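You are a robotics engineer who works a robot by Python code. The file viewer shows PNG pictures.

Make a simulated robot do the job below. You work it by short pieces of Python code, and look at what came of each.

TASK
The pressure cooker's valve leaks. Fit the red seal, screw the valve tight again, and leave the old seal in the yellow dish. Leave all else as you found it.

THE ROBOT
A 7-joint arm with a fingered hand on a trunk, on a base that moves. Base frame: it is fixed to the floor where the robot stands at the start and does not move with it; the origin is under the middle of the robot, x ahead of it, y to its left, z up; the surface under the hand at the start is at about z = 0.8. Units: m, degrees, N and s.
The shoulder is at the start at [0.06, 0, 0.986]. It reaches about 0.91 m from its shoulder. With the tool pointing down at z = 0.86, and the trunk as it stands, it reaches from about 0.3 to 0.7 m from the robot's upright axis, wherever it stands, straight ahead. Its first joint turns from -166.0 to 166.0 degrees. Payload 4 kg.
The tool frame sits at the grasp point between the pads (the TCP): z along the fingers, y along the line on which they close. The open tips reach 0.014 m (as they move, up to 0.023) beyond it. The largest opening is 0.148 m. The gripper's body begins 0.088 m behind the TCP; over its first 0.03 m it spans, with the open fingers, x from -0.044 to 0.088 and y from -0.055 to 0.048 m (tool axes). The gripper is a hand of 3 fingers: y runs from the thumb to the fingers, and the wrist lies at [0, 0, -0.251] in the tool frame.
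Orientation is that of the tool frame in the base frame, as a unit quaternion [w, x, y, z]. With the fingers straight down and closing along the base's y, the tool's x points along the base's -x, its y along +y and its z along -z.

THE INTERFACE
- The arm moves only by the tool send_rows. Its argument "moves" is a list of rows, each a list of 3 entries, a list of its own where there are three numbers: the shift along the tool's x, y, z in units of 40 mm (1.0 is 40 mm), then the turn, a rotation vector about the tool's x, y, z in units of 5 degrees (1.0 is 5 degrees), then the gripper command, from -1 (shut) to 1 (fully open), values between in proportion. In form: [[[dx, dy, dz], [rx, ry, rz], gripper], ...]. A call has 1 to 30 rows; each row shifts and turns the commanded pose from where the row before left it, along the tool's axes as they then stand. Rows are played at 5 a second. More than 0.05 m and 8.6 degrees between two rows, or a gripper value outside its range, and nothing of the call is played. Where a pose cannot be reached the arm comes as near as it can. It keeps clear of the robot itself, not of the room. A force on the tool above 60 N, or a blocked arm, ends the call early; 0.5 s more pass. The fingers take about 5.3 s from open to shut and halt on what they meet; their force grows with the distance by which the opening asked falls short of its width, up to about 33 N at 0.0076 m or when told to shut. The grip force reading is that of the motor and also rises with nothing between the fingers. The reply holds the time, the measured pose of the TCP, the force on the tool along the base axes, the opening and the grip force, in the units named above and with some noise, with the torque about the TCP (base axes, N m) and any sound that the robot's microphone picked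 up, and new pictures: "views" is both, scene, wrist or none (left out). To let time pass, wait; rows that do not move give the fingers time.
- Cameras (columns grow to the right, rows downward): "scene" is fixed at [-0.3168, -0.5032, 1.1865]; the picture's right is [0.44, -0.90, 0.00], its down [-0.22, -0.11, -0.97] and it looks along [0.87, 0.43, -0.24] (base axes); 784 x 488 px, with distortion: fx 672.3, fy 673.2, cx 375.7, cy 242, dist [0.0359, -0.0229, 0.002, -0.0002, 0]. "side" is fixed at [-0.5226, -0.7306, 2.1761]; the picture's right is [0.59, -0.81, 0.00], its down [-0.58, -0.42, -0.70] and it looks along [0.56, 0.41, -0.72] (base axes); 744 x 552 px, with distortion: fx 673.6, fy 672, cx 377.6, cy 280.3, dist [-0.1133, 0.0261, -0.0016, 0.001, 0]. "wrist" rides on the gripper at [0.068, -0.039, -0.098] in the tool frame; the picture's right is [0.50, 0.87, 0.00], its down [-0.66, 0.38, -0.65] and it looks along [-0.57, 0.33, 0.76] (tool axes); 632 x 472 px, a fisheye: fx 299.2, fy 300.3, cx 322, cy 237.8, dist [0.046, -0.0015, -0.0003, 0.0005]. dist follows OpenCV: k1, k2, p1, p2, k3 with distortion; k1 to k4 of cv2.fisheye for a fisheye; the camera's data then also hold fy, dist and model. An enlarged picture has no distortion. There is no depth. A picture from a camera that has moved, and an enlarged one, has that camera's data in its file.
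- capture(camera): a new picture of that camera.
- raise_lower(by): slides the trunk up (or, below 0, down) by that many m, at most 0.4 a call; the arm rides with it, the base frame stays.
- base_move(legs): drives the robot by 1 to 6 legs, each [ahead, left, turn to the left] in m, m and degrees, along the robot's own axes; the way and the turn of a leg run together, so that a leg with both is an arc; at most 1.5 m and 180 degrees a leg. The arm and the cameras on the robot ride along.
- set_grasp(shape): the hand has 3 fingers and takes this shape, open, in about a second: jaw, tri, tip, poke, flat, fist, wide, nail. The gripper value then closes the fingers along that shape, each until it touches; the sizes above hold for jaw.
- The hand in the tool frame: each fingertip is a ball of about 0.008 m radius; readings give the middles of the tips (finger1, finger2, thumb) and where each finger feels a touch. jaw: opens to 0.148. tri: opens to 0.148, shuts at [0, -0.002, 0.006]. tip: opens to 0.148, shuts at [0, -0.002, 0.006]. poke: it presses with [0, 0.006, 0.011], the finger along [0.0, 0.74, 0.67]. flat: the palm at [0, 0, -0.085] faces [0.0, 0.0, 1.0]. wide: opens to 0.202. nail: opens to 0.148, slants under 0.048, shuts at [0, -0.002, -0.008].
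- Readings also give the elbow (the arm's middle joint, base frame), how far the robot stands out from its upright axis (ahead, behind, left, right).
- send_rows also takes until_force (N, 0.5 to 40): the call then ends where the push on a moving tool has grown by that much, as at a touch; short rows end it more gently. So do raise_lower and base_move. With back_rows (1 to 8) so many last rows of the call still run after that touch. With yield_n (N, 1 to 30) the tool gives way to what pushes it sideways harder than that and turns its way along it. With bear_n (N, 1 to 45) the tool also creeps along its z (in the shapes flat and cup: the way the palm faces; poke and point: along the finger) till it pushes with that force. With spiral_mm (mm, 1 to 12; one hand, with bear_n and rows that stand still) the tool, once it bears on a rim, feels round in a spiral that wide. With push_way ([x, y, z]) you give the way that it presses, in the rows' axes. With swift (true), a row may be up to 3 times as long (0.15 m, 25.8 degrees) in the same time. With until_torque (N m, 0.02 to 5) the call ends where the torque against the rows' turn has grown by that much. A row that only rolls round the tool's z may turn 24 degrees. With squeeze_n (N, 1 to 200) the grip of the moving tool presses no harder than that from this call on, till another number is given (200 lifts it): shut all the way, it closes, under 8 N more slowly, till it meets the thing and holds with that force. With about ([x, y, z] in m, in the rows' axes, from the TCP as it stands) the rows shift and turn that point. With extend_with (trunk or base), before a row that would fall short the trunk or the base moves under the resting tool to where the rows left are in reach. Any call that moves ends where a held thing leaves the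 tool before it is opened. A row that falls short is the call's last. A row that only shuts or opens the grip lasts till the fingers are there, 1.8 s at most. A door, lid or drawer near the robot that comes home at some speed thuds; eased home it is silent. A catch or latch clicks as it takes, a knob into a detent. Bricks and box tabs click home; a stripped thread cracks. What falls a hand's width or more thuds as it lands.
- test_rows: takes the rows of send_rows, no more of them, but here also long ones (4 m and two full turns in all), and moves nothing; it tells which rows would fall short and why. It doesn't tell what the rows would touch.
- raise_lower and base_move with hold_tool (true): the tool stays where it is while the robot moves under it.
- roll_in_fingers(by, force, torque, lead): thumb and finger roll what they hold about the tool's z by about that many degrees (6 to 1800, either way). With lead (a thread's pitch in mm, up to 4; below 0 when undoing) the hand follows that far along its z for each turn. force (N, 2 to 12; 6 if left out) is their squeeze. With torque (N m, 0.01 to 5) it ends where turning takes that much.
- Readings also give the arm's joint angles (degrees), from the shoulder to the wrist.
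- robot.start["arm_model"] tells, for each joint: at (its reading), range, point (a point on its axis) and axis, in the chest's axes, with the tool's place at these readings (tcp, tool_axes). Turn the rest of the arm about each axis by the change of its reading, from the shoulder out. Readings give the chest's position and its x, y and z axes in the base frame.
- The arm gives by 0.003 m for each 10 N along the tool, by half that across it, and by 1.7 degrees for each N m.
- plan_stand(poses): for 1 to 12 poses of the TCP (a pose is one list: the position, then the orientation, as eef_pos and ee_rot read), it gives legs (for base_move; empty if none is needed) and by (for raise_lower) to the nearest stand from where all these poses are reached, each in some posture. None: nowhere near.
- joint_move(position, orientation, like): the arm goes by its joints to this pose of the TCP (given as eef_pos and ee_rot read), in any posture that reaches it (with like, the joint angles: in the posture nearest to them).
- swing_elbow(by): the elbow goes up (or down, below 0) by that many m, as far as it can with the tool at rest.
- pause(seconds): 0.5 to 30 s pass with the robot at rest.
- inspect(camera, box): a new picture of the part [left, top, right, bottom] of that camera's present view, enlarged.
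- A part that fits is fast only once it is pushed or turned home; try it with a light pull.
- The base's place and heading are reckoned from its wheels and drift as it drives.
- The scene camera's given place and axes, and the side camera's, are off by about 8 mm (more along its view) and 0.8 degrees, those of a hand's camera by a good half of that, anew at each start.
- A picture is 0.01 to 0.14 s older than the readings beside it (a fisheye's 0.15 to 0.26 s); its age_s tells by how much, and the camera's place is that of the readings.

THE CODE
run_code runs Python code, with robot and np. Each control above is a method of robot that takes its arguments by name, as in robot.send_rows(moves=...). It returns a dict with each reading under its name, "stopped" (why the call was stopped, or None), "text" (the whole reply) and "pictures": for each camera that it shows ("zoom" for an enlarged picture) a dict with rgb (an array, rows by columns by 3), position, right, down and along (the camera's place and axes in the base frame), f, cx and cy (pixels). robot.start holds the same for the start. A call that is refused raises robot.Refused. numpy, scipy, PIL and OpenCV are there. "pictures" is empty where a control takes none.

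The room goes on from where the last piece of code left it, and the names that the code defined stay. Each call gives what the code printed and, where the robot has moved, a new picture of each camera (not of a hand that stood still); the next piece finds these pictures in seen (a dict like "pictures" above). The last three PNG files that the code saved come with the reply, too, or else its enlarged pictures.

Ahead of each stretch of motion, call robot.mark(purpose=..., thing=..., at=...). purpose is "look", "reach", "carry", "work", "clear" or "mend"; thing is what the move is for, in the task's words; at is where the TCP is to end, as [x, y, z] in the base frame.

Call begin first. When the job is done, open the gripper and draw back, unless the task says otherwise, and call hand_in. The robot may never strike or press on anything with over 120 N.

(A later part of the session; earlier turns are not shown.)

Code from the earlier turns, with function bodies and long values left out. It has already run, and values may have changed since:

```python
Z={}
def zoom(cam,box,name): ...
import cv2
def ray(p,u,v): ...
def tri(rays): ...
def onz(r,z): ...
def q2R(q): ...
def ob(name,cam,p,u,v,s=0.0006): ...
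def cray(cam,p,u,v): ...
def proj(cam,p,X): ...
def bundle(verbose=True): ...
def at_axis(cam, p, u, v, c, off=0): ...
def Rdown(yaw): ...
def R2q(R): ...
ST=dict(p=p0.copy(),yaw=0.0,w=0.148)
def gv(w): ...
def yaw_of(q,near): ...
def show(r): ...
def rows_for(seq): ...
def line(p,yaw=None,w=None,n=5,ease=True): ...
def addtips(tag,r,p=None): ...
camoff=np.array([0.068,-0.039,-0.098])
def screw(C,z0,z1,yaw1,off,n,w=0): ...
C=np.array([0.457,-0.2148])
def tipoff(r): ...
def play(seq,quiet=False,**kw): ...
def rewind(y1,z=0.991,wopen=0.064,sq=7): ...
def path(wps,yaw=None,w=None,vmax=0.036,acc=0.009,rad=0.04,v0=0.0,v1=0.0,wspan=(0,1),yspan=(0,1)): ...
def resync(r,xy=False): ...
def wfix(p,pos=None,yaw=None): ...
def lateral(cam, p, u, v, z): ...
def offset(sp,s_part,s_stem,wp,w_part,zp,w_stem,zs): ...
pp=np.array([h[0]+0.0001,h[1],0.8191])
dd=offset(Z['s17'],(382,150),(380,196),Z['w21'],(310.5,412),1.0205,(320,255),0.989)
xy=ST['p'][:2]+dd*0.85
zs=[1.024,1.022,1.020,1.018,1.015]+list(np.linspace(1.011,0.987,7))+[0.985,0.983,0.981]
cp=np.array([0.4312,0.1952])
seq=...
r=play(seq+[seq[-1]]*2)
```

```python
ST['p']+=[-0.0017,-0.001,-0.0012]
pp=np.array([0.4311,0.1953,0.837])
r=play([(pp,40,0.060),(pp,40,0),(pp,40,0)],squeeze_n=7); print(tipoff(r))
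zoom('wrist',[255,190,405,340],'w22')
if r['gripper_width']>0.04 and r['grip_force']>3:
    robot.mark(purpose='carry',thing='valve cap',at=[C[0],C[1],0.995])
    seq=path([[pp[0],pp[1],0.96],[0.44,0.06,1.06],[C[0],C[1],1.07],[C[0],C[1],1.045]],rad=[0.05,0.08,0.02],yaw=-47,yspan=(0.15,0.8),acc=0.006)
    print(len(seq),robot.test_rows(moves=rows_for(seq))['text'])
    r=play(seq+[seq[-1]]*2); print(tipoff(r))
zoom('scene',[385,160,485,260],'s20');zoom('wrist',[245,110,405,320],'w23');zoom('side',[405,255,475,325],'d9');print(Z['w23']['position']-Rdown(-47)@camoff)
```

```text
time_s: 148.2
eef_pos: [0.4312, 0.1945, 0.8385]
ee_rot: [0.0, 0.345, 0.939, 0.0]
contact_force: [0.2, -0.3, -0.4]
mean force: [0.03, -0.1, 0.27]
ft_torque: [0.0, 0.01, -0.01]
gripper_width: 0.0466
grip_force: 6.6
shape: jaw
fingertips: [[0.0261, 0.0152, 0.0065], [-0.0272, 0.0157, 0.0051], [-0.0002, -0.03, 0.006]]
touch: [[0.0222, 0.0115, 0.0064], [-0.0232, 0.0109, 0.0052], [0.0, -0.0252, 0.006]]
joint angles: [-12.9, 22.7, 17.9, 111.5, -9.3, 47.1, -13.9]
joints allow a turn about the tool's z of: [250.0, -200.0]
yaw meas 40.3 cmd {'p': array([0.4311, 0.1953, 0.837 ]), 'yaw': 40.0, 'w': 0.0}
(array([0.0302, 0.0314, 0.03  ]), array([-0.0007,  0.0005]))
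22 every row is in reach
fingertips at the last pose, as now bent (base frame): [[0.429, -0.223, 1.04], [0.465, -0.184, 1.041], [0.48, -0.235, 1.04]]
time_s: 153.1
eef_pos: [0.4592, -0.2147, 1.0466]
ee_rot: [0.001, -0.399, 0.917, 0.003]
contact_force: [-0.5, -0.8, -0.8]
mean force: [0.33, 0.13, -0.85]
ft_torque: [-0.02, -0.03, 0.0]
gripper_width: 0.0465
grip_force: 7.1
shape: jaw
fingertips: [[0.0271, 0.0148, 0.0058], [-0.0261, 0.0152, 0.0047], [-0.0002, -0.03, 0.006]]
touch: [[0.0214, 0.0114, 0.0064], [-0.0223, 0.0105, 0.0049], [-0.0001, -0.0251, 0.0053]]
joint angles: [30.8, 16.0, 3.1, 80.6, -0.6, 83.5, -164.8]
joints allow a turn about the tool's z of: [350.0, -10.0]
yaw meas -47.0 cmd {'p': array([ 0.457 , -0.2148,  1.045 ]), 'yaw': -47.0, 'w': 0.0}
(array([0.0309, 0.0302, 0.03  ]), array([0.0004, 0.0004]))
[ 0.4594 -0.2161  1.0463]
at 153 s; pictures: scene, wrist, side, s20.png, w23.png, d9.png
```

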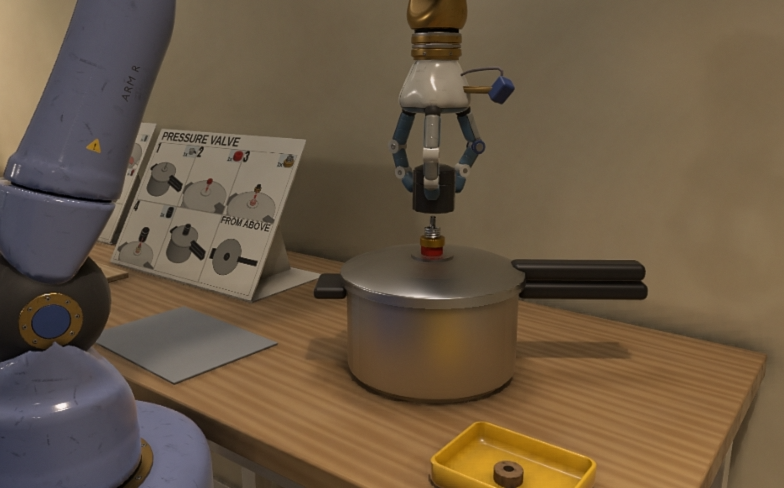

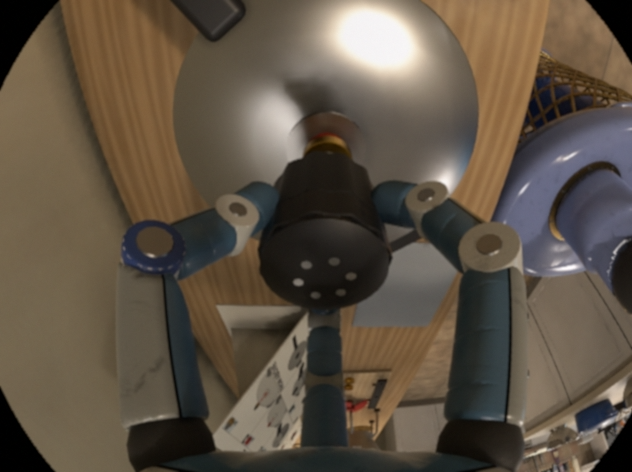

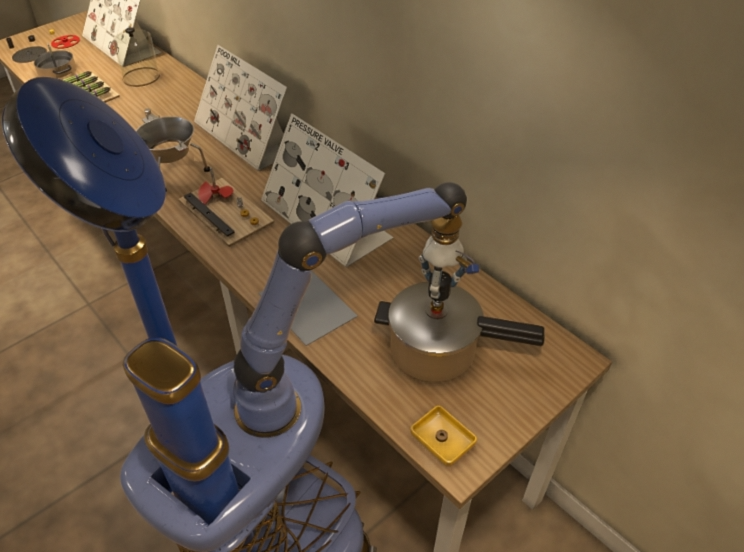

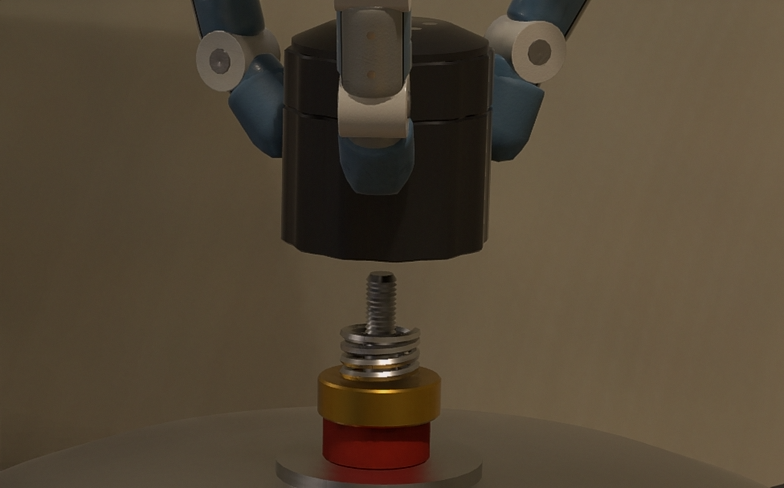

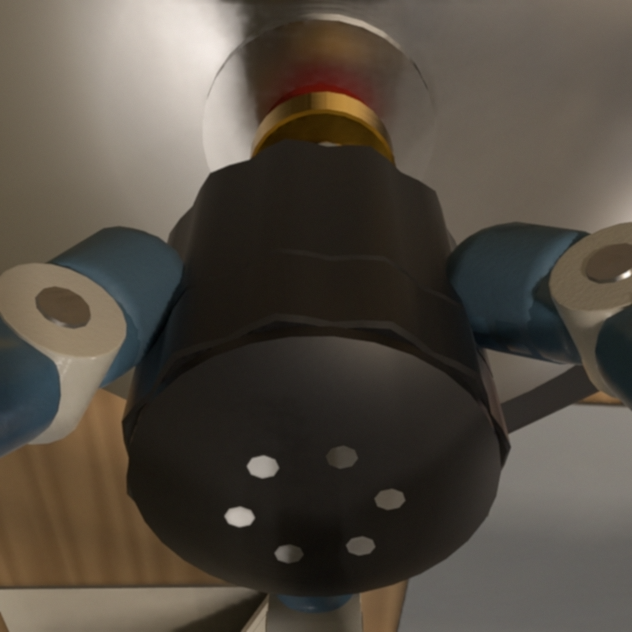

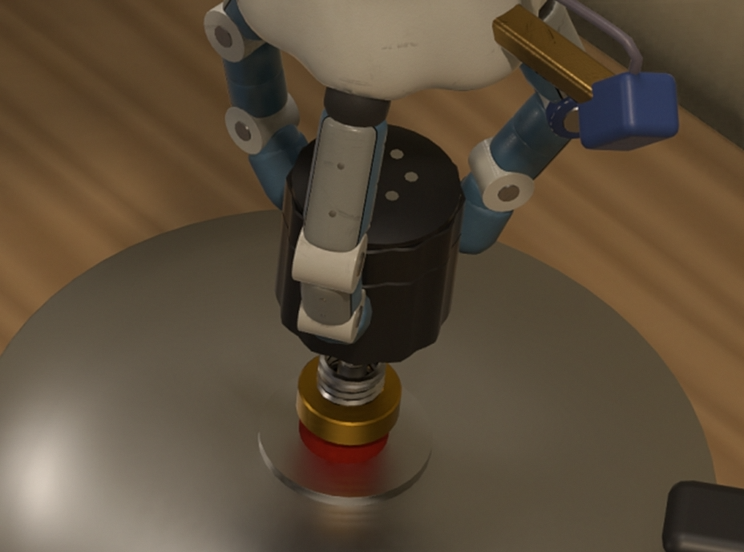

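```python
dd=offset(Z['s20'],(388.5,100),(381.5,273),Z['w23'],(314.5,508),1.0695,(320,122),0.9567); print(dd)
xy=ST['p'][:2]+dd
zs=list(np.linspace(1.04,1.0,9))+[0.998,0.996,0.994,0.992,0.990]
r=play([(np.array([xy[0],xy[1],z]),-47,0) for z in zs],until_force=3)
resync(r)
zoom('scene',[380,195,490,280],'s21');zoom('wrist',[255,190,405,340],'w24');
```

```text
[ 0.4567 -0.2163  1.0695] [ 0.4549 -0.2187  0.9567] -0.001089229230739397 -0.0013001578726379859
[-0.0012  0.0007]
STOPPED stopped in row 14: the force on the tool changed by as much as was asked; the commanded pose now lies on the row's line, as far along as the tool got
time_s: 156.5
eef_pos: [0.4567, -0.2144, 0.9941]
ee_rot: [0.002, -0.399, 0.917, 0.002]
contact_force: [-0.2, -0.8, 0.1]
ft_torque: [0.02, 0.0, -0.03]
gripper_width: 0.0456
grip_force: 7.2
shape: jaw
fingertips: [[0.026, 0.0142, 0.0055], [-0.0263, 0.0144, 0.0065], [0.0002, -0.0312, 0.006]]
touch: [[0.0224, 0.0102, 0.0067], [-0.0235, 0.0103, 0.006], [0.0005, -0.0252, 0.0062]]
joint angles: [31.0, 16.3, 3.1, 89.4, -0.6, 74.4, -164.8]
joints allow a turn about the tool's z of: [360.0, -10.0]
stopped in row 14: the force on the tool changed by as much as was asked; the commanded pose now lies on the row's line, as far along as the tool got
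yaw meas -47.0 cmd {'p': array([ 0.4558, -0.2141,  0.99  ]), 'yaw': -47.0, 'w': 0.0}
measured [ 0.4571 -0.2138  0.994 ] cmd [ 0.4558 -0.2141  0.99  ]
at 156 s; pictures: scene, wrist, side, s21.png, w24.png
```

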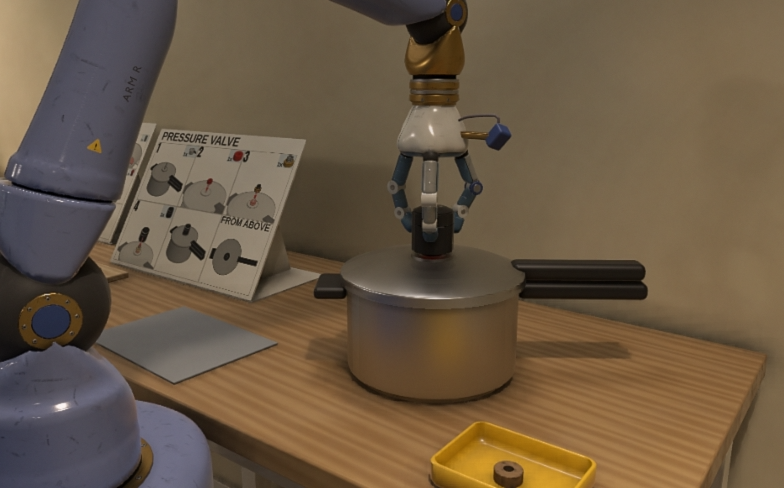

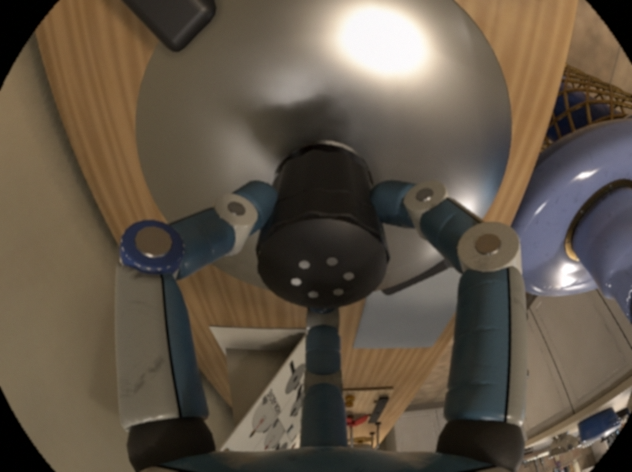

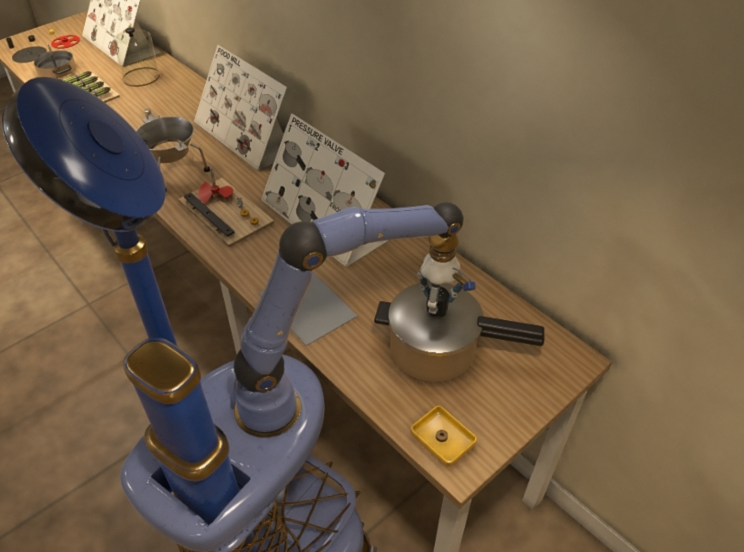

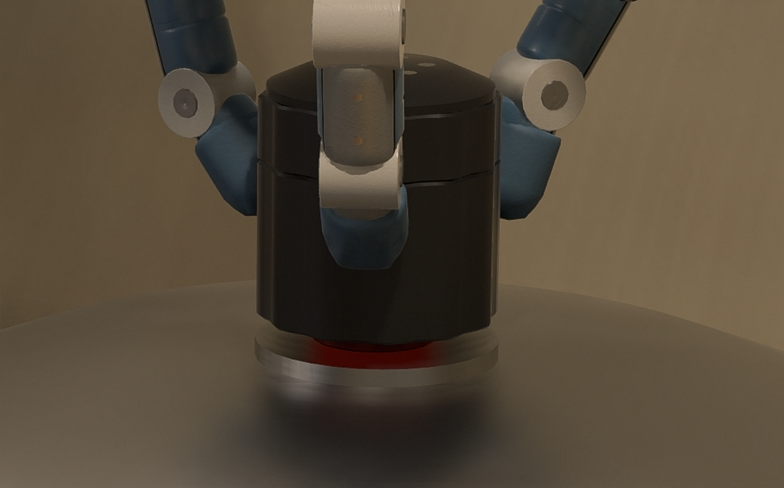

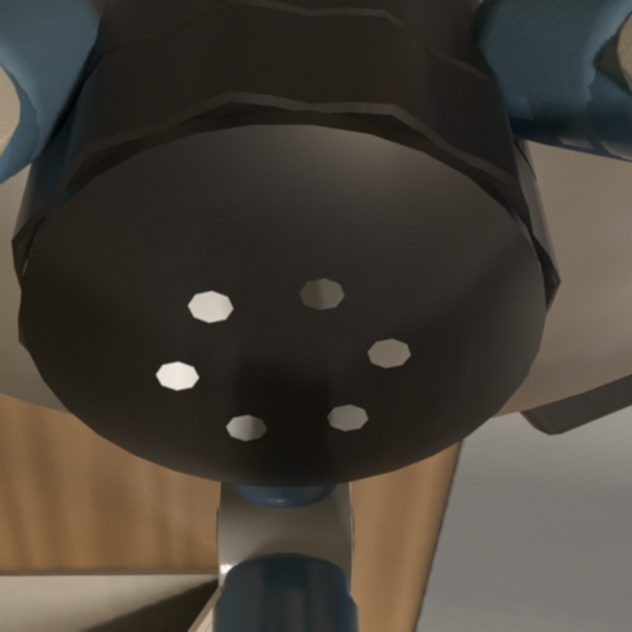

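```python
ST['p'][:2]=C-[0.0009,-0.0002]
pp=np.array([C[0],C[1],ST['p'][2]])
robot.mark(purpose='work',thing='valve cap',at=[C[0],C[1],0.9925])
seq=[(pp,-40,0)]+[(pp,y,0) for y in np.linspace(-40,296,22)[1:]]
r=play(seq,bear_n=3,until_torque=0.3); print(tipoff(r))
zoom('scene',[380,195,490,280],'s22');zoom('wrist',[255,190,405,340],'w24');
```

```text
time_s: 161.3
eef_pos: [0.4577, -0.2136, 0.9929]
ee_rot: [0.0, -0.531, 0.847, -0.003]
contact_force: [-0.6, -0.1, 1.2]
ft_torque: [-0.03, 0.03, 0.06]
gripper_width: 0.0469
grip_force: 7.0
shape: jaw
fingertips: [[0.0264, 0.0153, 0.0058], [-0.0262, 0.0153, 0.0047], [0.0, -0.0309, 0.0053]]
touch: [[0.021, 0.0107, 0.0061], [-0.0233, 0.0094, 0.0042], [0.0005, -0.0254, 0.0049]]
joint angles: [-8.0, 21.5, -47.7, 89.9, 16.2, 75.5, 164.2]
joints allow a turn about the tool's z of: [40.0, -350.0]
yaw meas 295.8 cmd {'p': array([ 0.457 , -0.2148,  0.9925]), 'yaw': 296.0, 'w': 0.0}
(array([0.0305, 0.0303, 0.0309]), array([ 0.0001, -0.0003]))
at 161 s; pictures: scene, wrist, side, s22.png, w24.png
```

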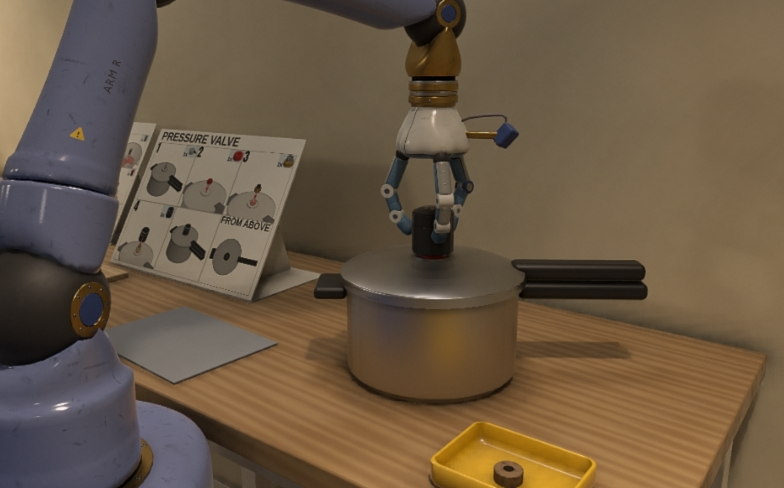

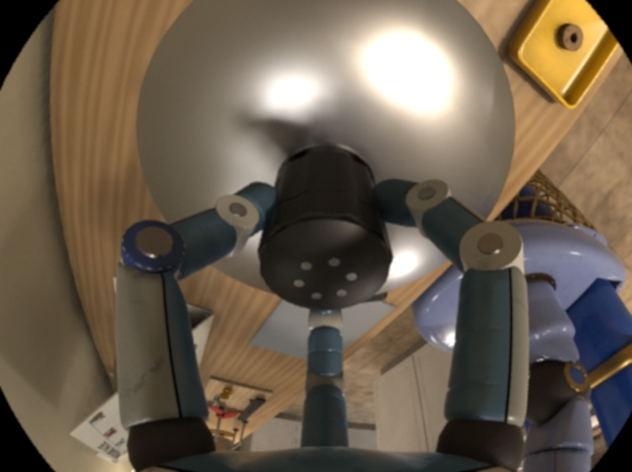

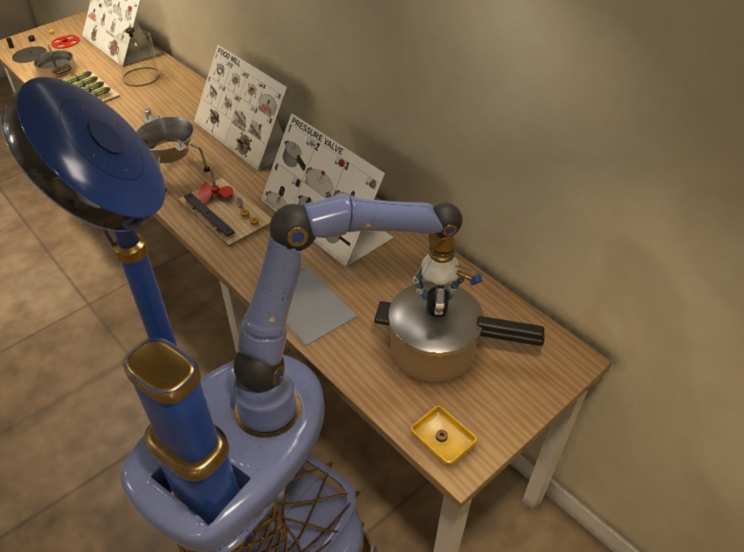

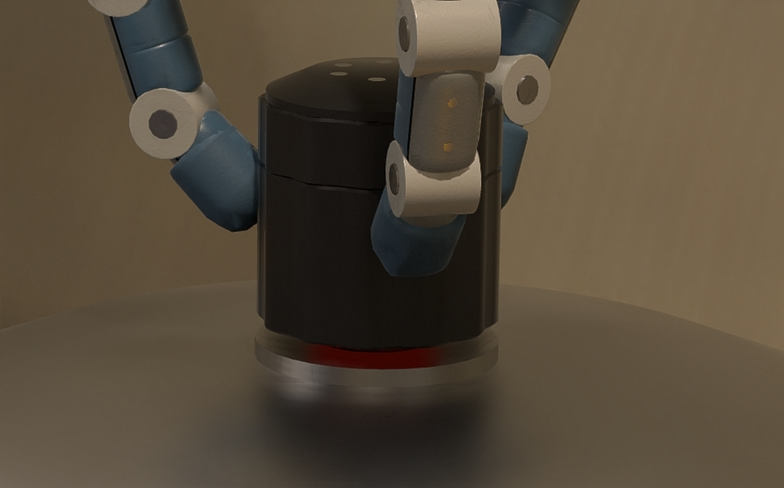

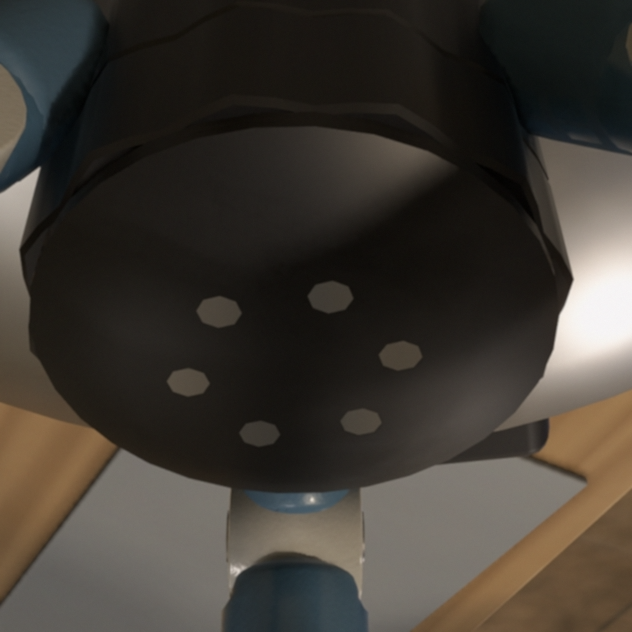

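```python
def stroke_in(z):
    r=rewind(-46,z=z)
    rad,off=tipoff(r)
    if r['stopped'] or np.linalg.norm(off)>0.0018: return None
    pp=ST['p'].copy()
    robot.mark(purpose='work',thing='valve cap',at=[C[0],C[1],z-0.0014])
    r=play([(pp,y,0) for y in np.linspace(-46,296,21)[1:]],bear_n=2,until_torque=0.25)
    return r
r=stroke_in(0.9925)
zoom('scene',[380,195,490,280],'s23')
if r and not r['stopped'] and np.linalg.norm(r['contact_force'][:2])<6:
    r=stroke_in(0.991)
zoom('scene',[380,195,490,280],'s24');
```

```text
time_s: 167.7
eef_pos: [0.4574, -0.2133, 0.9918]
ee_rot: [-0.001, -0.391, 0.92, 0.001]
contact_force: [-1.4, -0.1, -0.4]
mean force: [-0.19, 0.02, 0.11]
ft_torque: [-0.02, 0.05, 0.03]
gripper_width: 0.0467
grip_force: 6.4
shape: jaw
fingertips: [[0.0264, 0.015, 0.0065], [-0.0246, 0.0138, 0.0065], [0.0002, -0.0328, 0.0058]]
touch: [[0.0208, 0.0123, 0.0062], [-0.0199, 0.012, 0.0056], [0.0016, -0.0272, 0.0059]]
joint angles: [33.1, 16.7, 6.1, 89.5, -1.8, 74.1, -162.8]
joints allow a turn about the tool's z of: [360.0, -10.0]
yaw meas -46.1 cmd {'p': array([ 0.457 , -0.2148,  0.9925]), 'yaw': -46.0, 'w': 0.0}
(array([0.0304, 0.0282, 0.0328]), array([ 0.0012, -0.0023]))
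at 168 s; pictures: scene, wrist, side, s23.png, s24.png
```

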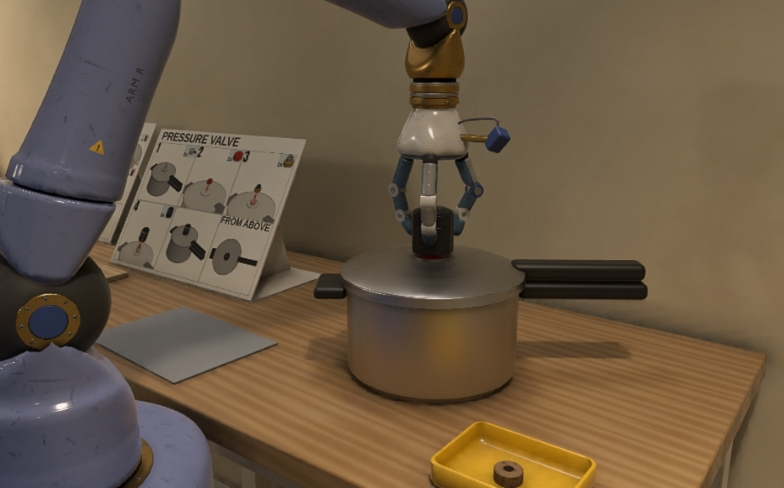

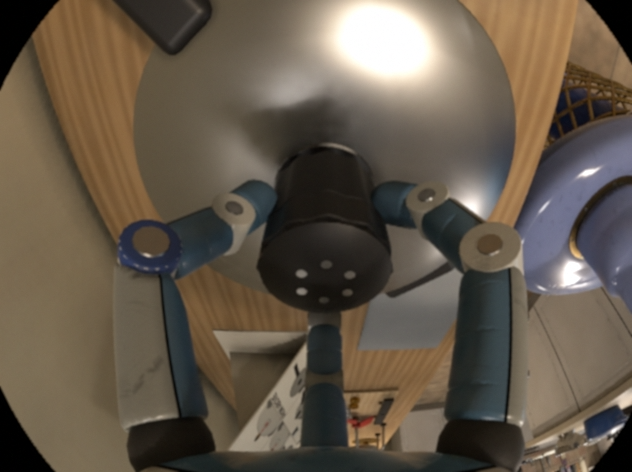

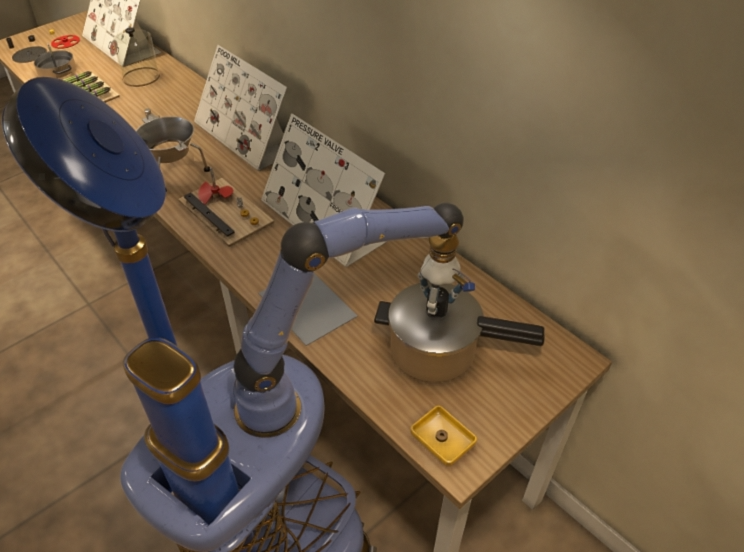

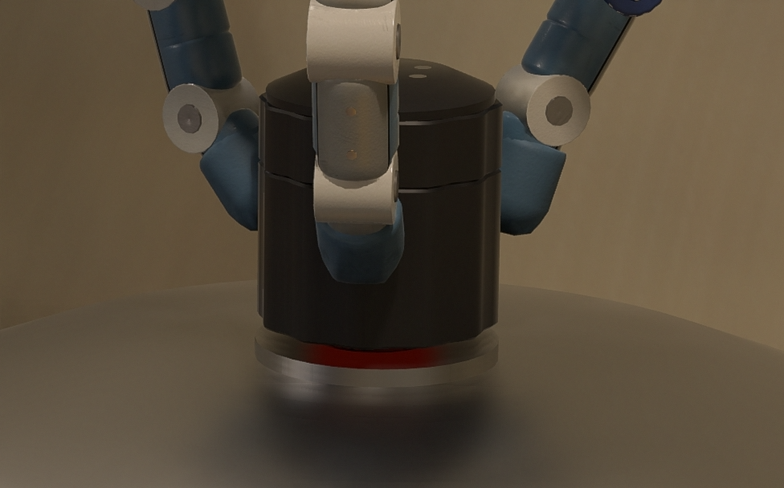

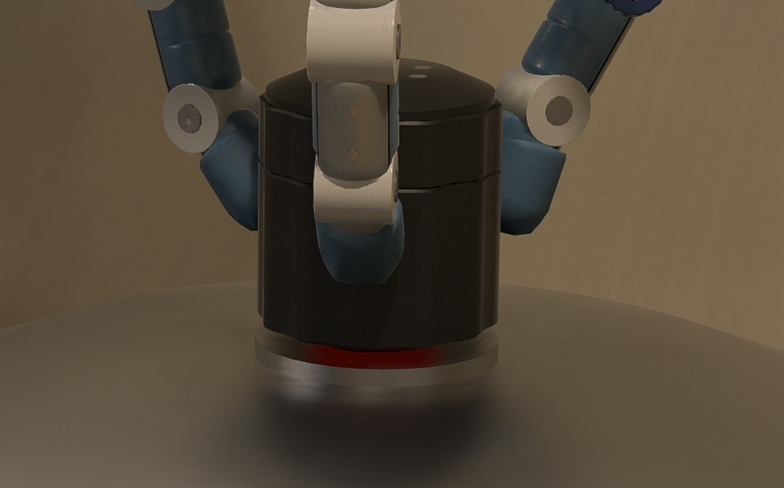

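```python
zoom('wrist',[255,190,405,340],'w24')
def dots(p):
    g=cv2.GaussianBlur(cv2.cvtColor(p['rgb'],cv2.COLOR_RGB2GRAY),(0,0),2).astype(np.float32)
    bg=cv2.medianBlur(g.astype(np.uint8),101).astype(np.float32)
    m=((g-bg)>12).astype(np.uint8); m[:230]=0; m[470:]=0; m[:,:120]=0; m[:,480:]=0
    n,l,st,ce=cv2.connectedComponentsWithStats(m)
    c=ce[[i for i in range(1,n) if 500<st[i,4]<2000]]
    return len(c),c.mean(0)
print(dots(Z['w24']),dots(Z['w6']))
print(tri([cray('wrist',wfix(Z['w24']),*(dots(Z['w24'])[1]+[0,2])),cray('scene',Z['s24'],381.5,72)]), Z['w24']['position']-Rdown(-46)@camoff)
```

```text
(6, array([294.2204, 380.2258])) (6, array([296.9472, 370.1097]))
(array([ 0.4568, -0.2149,  1.0167]), [np.float64(0.0007), np.float64(0.0007)]) [ 0.4585 -0.2134  0.9903]
at 168 s; pictures: w24.png
```

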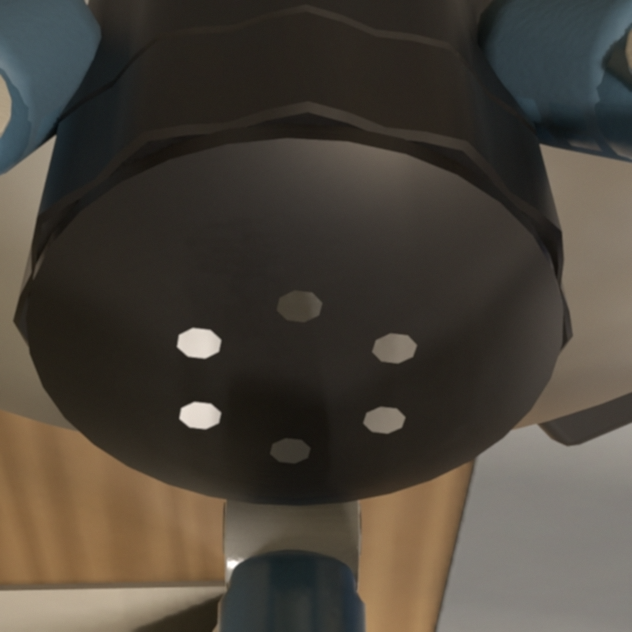

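```python
def turn_about(y1,off,n,**kw):
    pp=ST['p'].copy(); y0=ST['yaw']; o=np.array([off[0],off[1],0.0])
    robot.mark(purpose='work',thing='valve cap',at=[C[0],C[1],pp[2]-0.0015*(y1-y0)/360])
    r=play([(pp,y,0) for y in np.linspace(y0,y1,n+1)[1:]],about=[float(a) for a in o],**kw)
    if r['stopped']: ST['yaw']=float(yaw_of(r['ee_rot'],(y0+y1)/2))
    ST['p'][:2]+=((Rdown(y0)-Rdown(ST['yaw']))@o)[:2]
    return r
r=turn_about(296,[0.0006,-0.001],20,bear_n=2,until_torque=0.25); print(tipoff(r))
zoom('scene',[380,195,490,280],'s23');
```

```text
time_s: 172.2
eef_pos: [0.4583, -0.213, 0.9892]
ee_rot: [0.001, -0.53, 0.848, -0.002]
contact_force: [1.0, -0.1, 1.4]
ft_torque: [-0.02, 0.04, 0.02]
gripper_width: 0.0466
grip_force: 7.5
shape: jaw
fingertips: [[0.0264, 0.015, 0.0065], [-0.0256, 0.0149, 0.0053], [0.0002, -0.0328, 0.0058]]
touch: [[0.0213, 0.0136, 0.0059], [-0.0201, 0.0127, 0.0052], [0.0028, -0.0269, 0.006]]
joint angles: [-6.3, 21.1, -45.3, 90.3, 15.4, 74.8, 164.9]
joints allow a turn about the tool's z of: [40.0, -350.0]
yaw meas 296.0 cmd {'p': array([ 0.457 , -0.2148,  0.9888]), 'yaw': 296.0, 'w': 0.0}
(array([0.0304, 0.0296, 0.0328]), array([ 0.0004, -0.0019]))
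at 172 s; pictures: scene, wrist, side, s23.png
```

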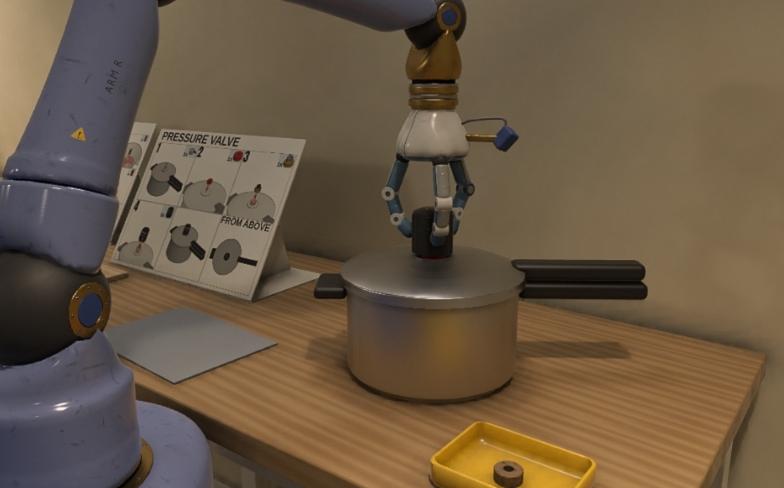

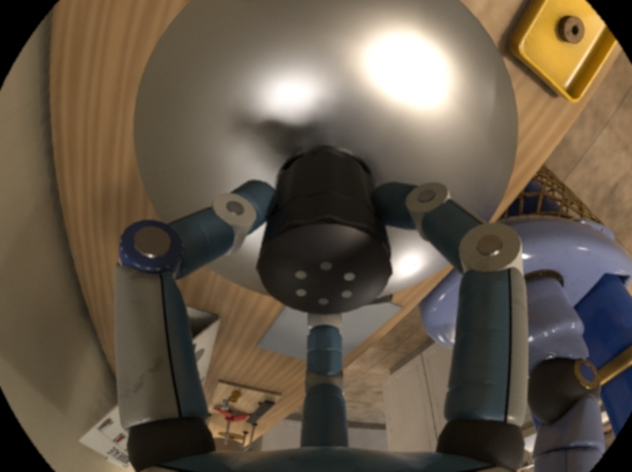

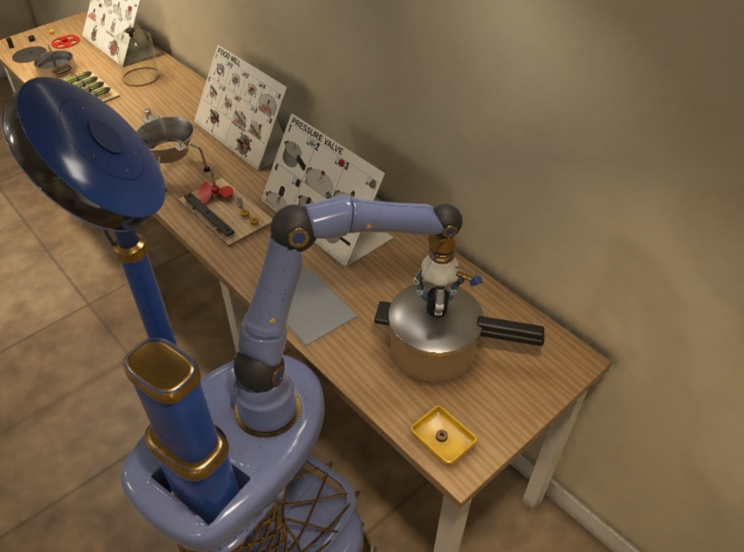

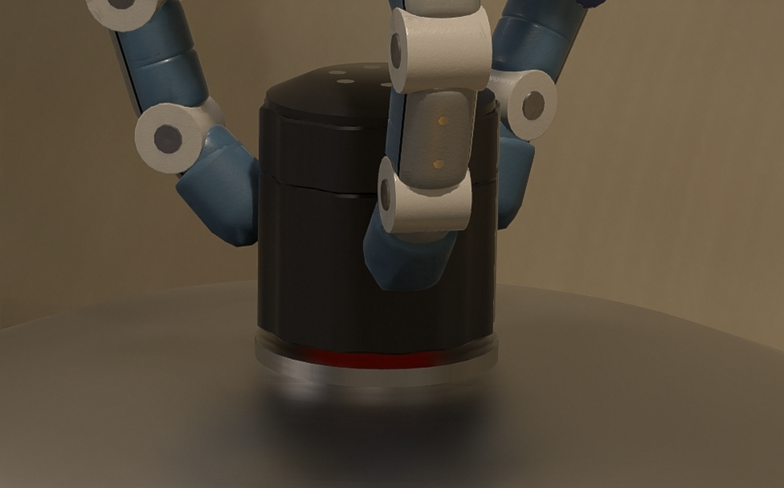

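```python
ST['p'][:2]+=[0.0003,0.0009]
r=rewind(-46,z=0.990); rad,off=tipoff(r)
if not r['stopped'] and np.linalg.norm(off)<0.003:
    r=turn_about(296,off*0.5,20,bear_n=2,until_torque=0.25)
    zoom('scene',[380,195,490,280],'s23')
    if not r['stopped']:
        r=rewind(-46,z=0.9885)
zoom('scene',[380,195,490,280],'s24');zoom('wrist',[255,190,405,340],'w24');print(dots(Z['w24']))
```

```text
time_s: 178.3
eef_pos: [0.4568, -0.2154, 0.9901]
ee_rot: [-0.001, -0.39, 0.921, 0.001]
contact_force: [0.8, -1.6, 0.5]
mean force: [-0.12, -1.02, 0.23]
ft_torque: [-0.04, 0.01, -0.03]
gripper_width: 0.0457
grip_force: 6.7
shape: jaw
fingertips: [[0.027, 0.0155, 0.0061], [-0.0268, 0.0154, 0.006], [0.0002, -0.0295, 0.0057]]
touch: [[0.0219, 0.0122, 0.0061], [-0.0219, 0.0121, 0.0061], [-0.0009, -0.0239, 0.0062]]
joint angles: [34.3, 16.8, 7.3, 89.7, -2.2, 73.9, -162.6]
joints allow a turn about the tool's z of: [350.0, -10.0]
yaw meas -45.9 cmd {'p': array([ 0.457 , -0.2148,  0.99  ]), 'yaw': -46.0, 'w': 0.0}
(array([0.0311, 0.0309, 0.0295]), array([0.0001, 0.001 ]))
time_s: 182.8
eef_pos: [0.4558, -0.2157, 0.9876]
ee_rot: [0.001, -0.529, 0.848, -0.001]
contact_force: [-0.1, -0.7, 2.7]
ft_torque: [-0.03, 0.0, 0.03]
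gripper_width: 0.0469
grip_force: 7.0
shape: jaw
fingertips: [[0.0264, 0.0146, 0.0049], [-0.0271, 0.0144, 0.0054], [0.0002, -0.0295, 0.0057]]
touch: [[0.0219, 0.0119, 0.0047], [-0.0215, 0.0113, 0.0049], [-0.0006, -0.0252, 0.0055]]
joint angles: [-4.8, 20.8, -43.5, 90.4, 14.7, 74.5, 165.4]
joints allow a turn about the tool's z of: [40.0, -350.0]
yaw meas 296.1 cmd {'p': array([ 0.457 , -0.2148,  0.9868]), 'yaw': 296.0, 'w': 0.0}
time_s: 189.1
eef_pos: [0.4572, -0.2156, 0.9892]
ee_rot: [0.002, -0.39, 0.921, 0.001]
contact_force: [0.8, -1.0, 1.0]
mean force: [0.4, -0.47, -0.03]
ft_torque: [-0.02, -0.01, 0.01]
gripper_width: 0.0481
grip_force: 6.8
shape: jaw
fingertips: [[0.0248, 0.0149, 0.0049], [-0.0286, 0.0166, 0.0058], [0.0004, -0.031, 0.0045]]
touch: [[0.02, 0.0119, 0.0052], [-0.0234, 0.0147, 0.0048], [0.0017, -0.025, 0.005]]
joint angles: [35.6, 16.7, 8.7, 90.0, -2.4, 73.5, -162.5]
joints allow a turn about the tool's z of: [350.0, -10.0]
yaw meas -45.9 cmd {'p': array([ 0.457 , -0.2148,  0.9885]), 'yaw': -46.0, 'w': 0.0}
(array([0.0289, 0.0331, 0.031 ]), array([-0.0024, -0.    ]))
(6, array([288.9049, 393.0853]))
at 189 s; pictures: scene, wrist, side, s23.png, s24.png, w24.png
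```

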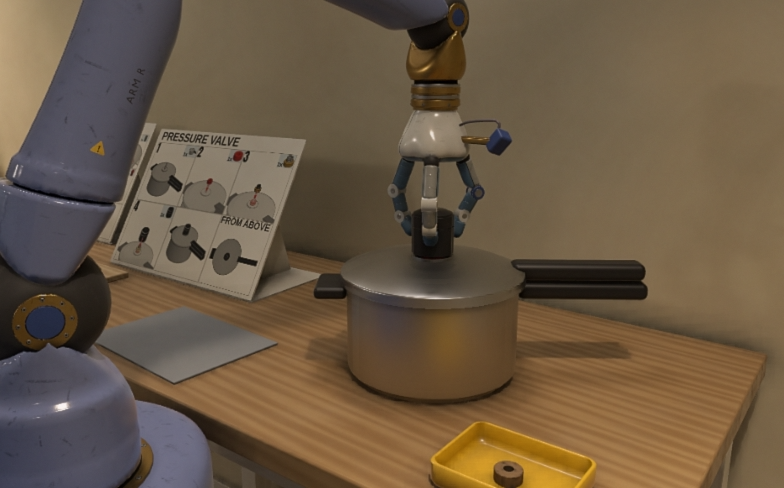

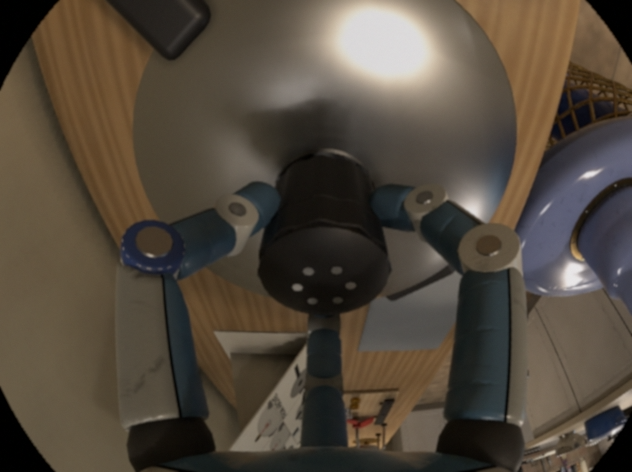

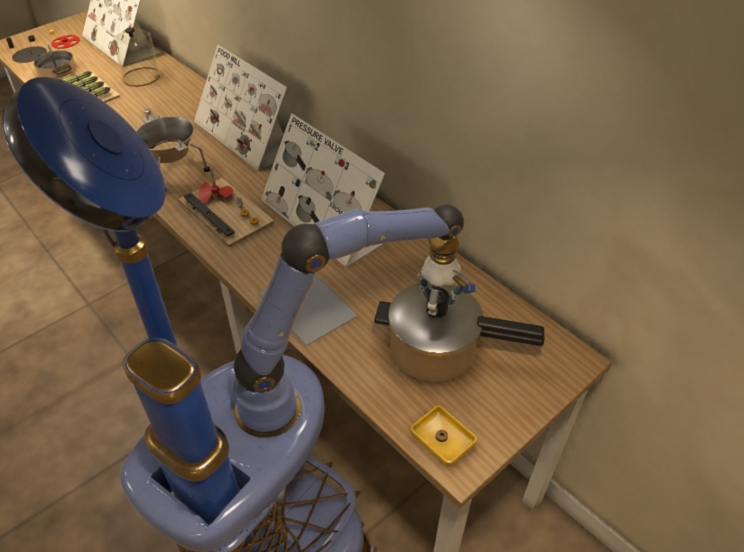

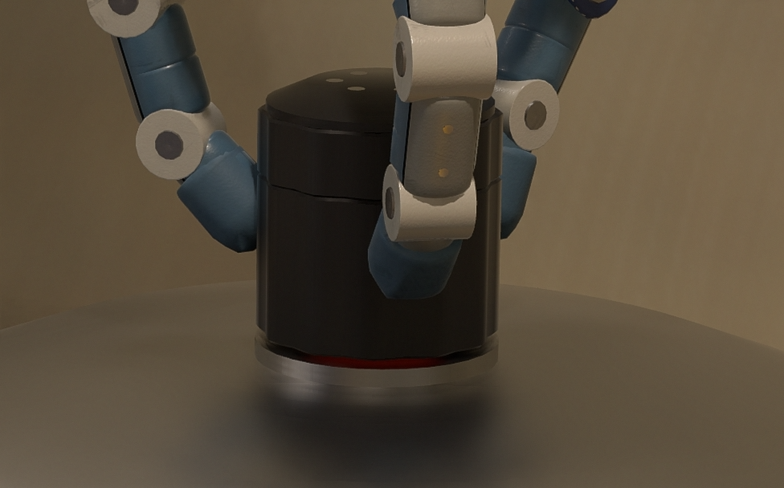

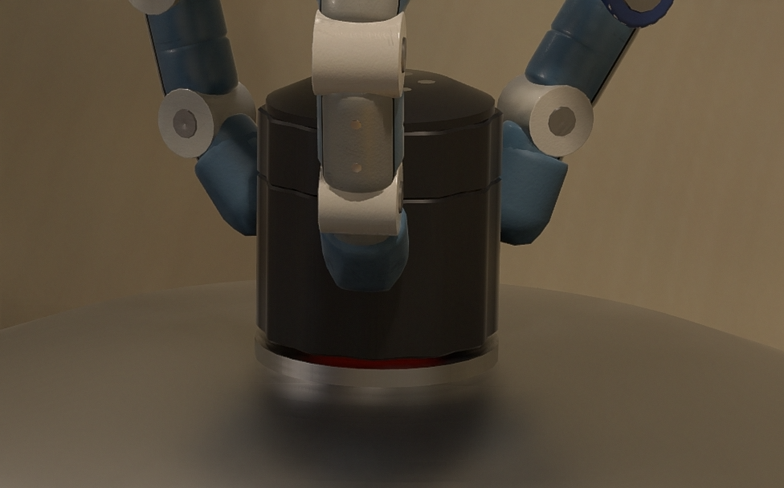

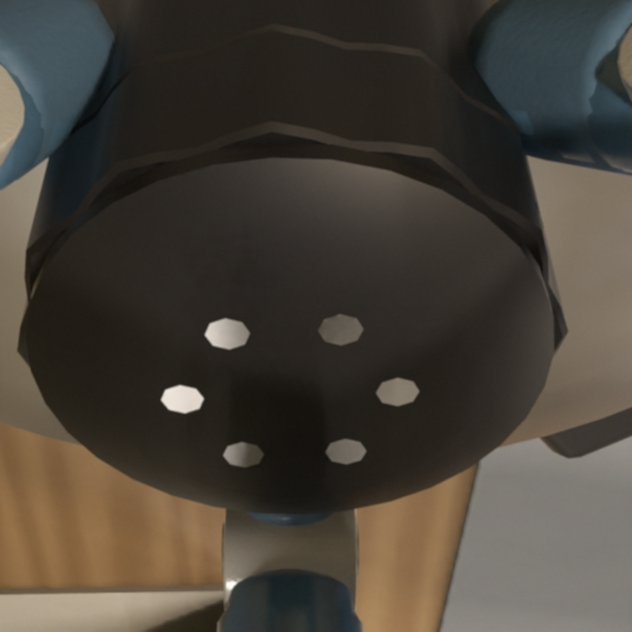

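```python
r=turn_about(294,[-0.002,0.0002],20,bear_n=2,until_torque=0.25); print(tipoff(r))
zoom('scene',[380,195,490,280],'s24');zoom('wrist',[255,190,405,340],'w25');
```

```text
time_s: 193.6
eef_pos: [0.4571, -0.2152, 0.9877]
ee_rot: [0.004, -0.541, 0.841, 0.001]
contact_force: [-0.1, 0.6, 1.8]
ft_torque: [-0.02, -0.05, 0.06]
gripper_width: 0.0458
grip_force: 6.5
shape: jaw
fingertips: [[0.0256, 0.0139, 0.0053], [-0.0286, 0.0166, 0.0058], [0.0001, -0.0296, 0.0054]]
touch: [[0.021, 0.0112, 0.0052], [-0.022, 0.0148, 0.0052], [0.0011, -0.0253, 0.0057]]
joint angles: [-3.7, 20.7, -42.2, 90.2, 14.6, 74.5, 163.9]
joints allow a turn about the tool's z of: [10.0, -350.0]
yaw meas 294.5 cmd {'p': array([ 0.457 , -0.2148,  0.9872]), 'yaw': 294.0, 'w': 0.0}
(array([0.0291, 0.0331, 0.0296]), array([-0.0023,  0.001 ]))
at 194 s; pictures: scene, wrist, side, s24.png, w25.png
```

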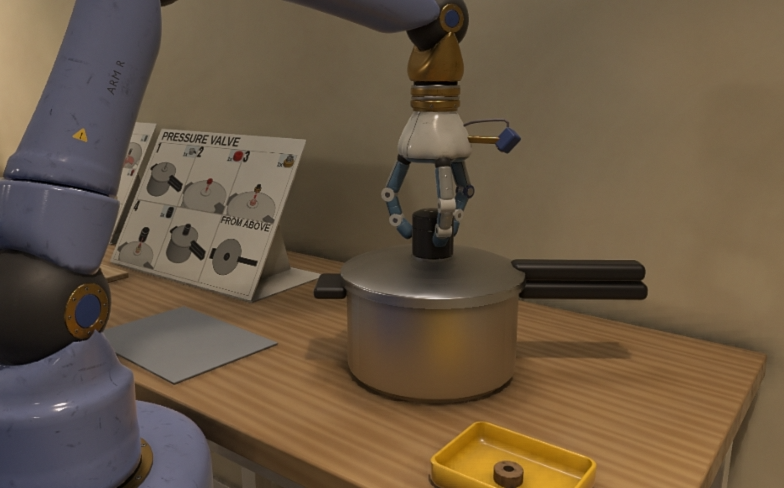

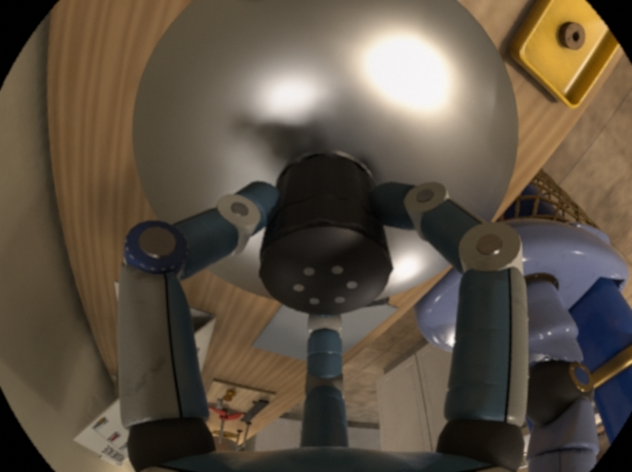

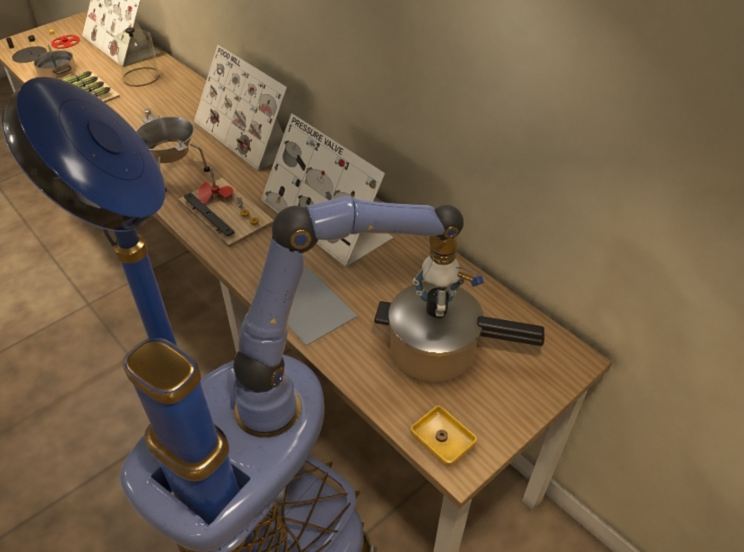

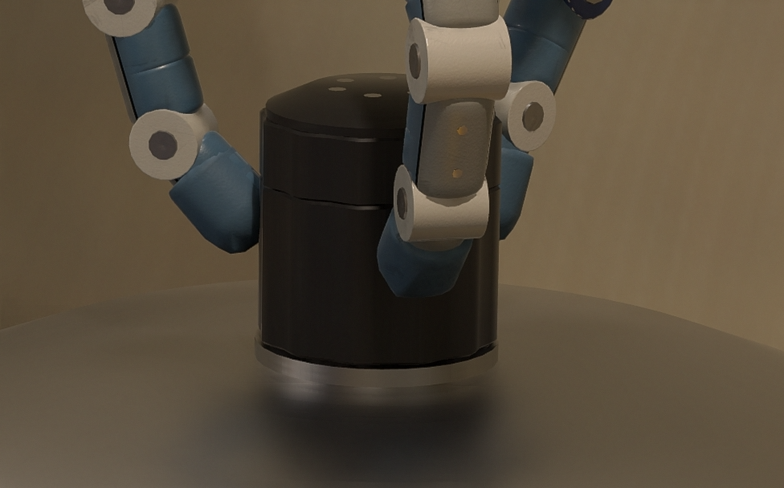

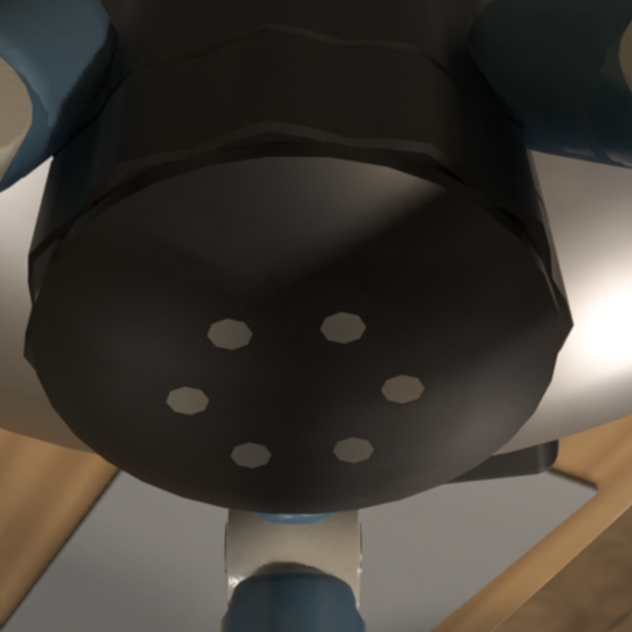

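```python
ST['p'][:2]+=[-0.0003,-0.0008]
r=rewind(150,z=0.9875); rad,off=tipoff(r)
zoom('wrist',[255,190,405,340],'w26'); print(dots(Z['w26']))
if not r['stopped'] and np.linalg.norm(off)<0.003:
    r=turn_about(285,off*0.6,27,until_torque=0.3,squeeze_n=14); print(tipoff(r))
zoom('scene',[380,195,490,280],'s25');zoom('wrist',[255,190,405,340],'w27');
```

```text
time_s: 197.8
eef_pos: [0.4569, -0.2142, 0.9867]
ee_rot: [0.001, 0.966, 0.259, 0.0]
contact_force: [-0.6, -0.5, 0.1]
mean force: [-0.04, -0.18, -0.12]
ft_torque: [0.01, 0.0, 0.0]
gripper_width: 0.0441
grip_force: 7.2
shape: jaw
fingertips: [[0.0271, 0.0161, 0.0051], [-0.0277, 0.0154, 0.0063], [0.001, -0.0287, 0.0051]]
touch: [[0.023, 0.0124, 0.0061], [-0.0232, 0.0116, 0.0061], [0.0001, -0.0241, 0.0067]]
joint angles: [13.9, 17.2, -18.3, 90.3, 5.4, 73.3, 27.1]
joints allow a turn about the tool's z of: [190.0, -210.0]
yaw meas 150.0 cmd {'p': array([ 0.457 , -0.2148,  0.9875]), 'yaw': 150.0, 'w': 0.0}
(array([0.0315, 0.0317, 0.0287]), array([-0.0001,  0.0019]))
(6, array([304.1858, 387.9263]))
STOPPED stopped in row 15: the torque grew by the amount asked; the commanded pose is now the measured one
time_s: 201.6
eef_pos: [0.4573, -0.2142, 0.9872]
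ee_rot: [0.001, 0.935, -0.355, -0.002]
contact_force: [-0.5, 0.1, -0.3]
ft_torque: [-0.04, 0.04, 0.18]
gripper_width: 0.0445
grip_force: 14.3
shape: jaw
fingertips: [[0.0274, 0.0146, 0.0068], [-0.0263, 0.0168, 0.0045], [0.0007, -0.0294, 0.0049]]
touch: [[0.0229, 0.0107, 0.0057], [-0.0224, 0.0131, 0.0047], [-0.0004, -0.0244, 0.0054]]
joint angles: [5.4, 18.6, -29.2, 90.2, 9.3, 73.9, 95.6]
joints allow a turn about the tool's z of: [120.0, -280.0]
stopped in row 15: the torque grew by the amount asked; the commanded pose is now the measured one
yaw meas 221.6 cmd {'p': array([ 0.457 , -0.2148,  0.9875]), 'yaw': 285.0, 'w': 0.0}
(array([0.031 , 0.0312, 0.0294]), array([-0.0001,  0.0011]))
at 202 s; pictures: scene, wrist, side, w26.png, s25.png, w27.png
```

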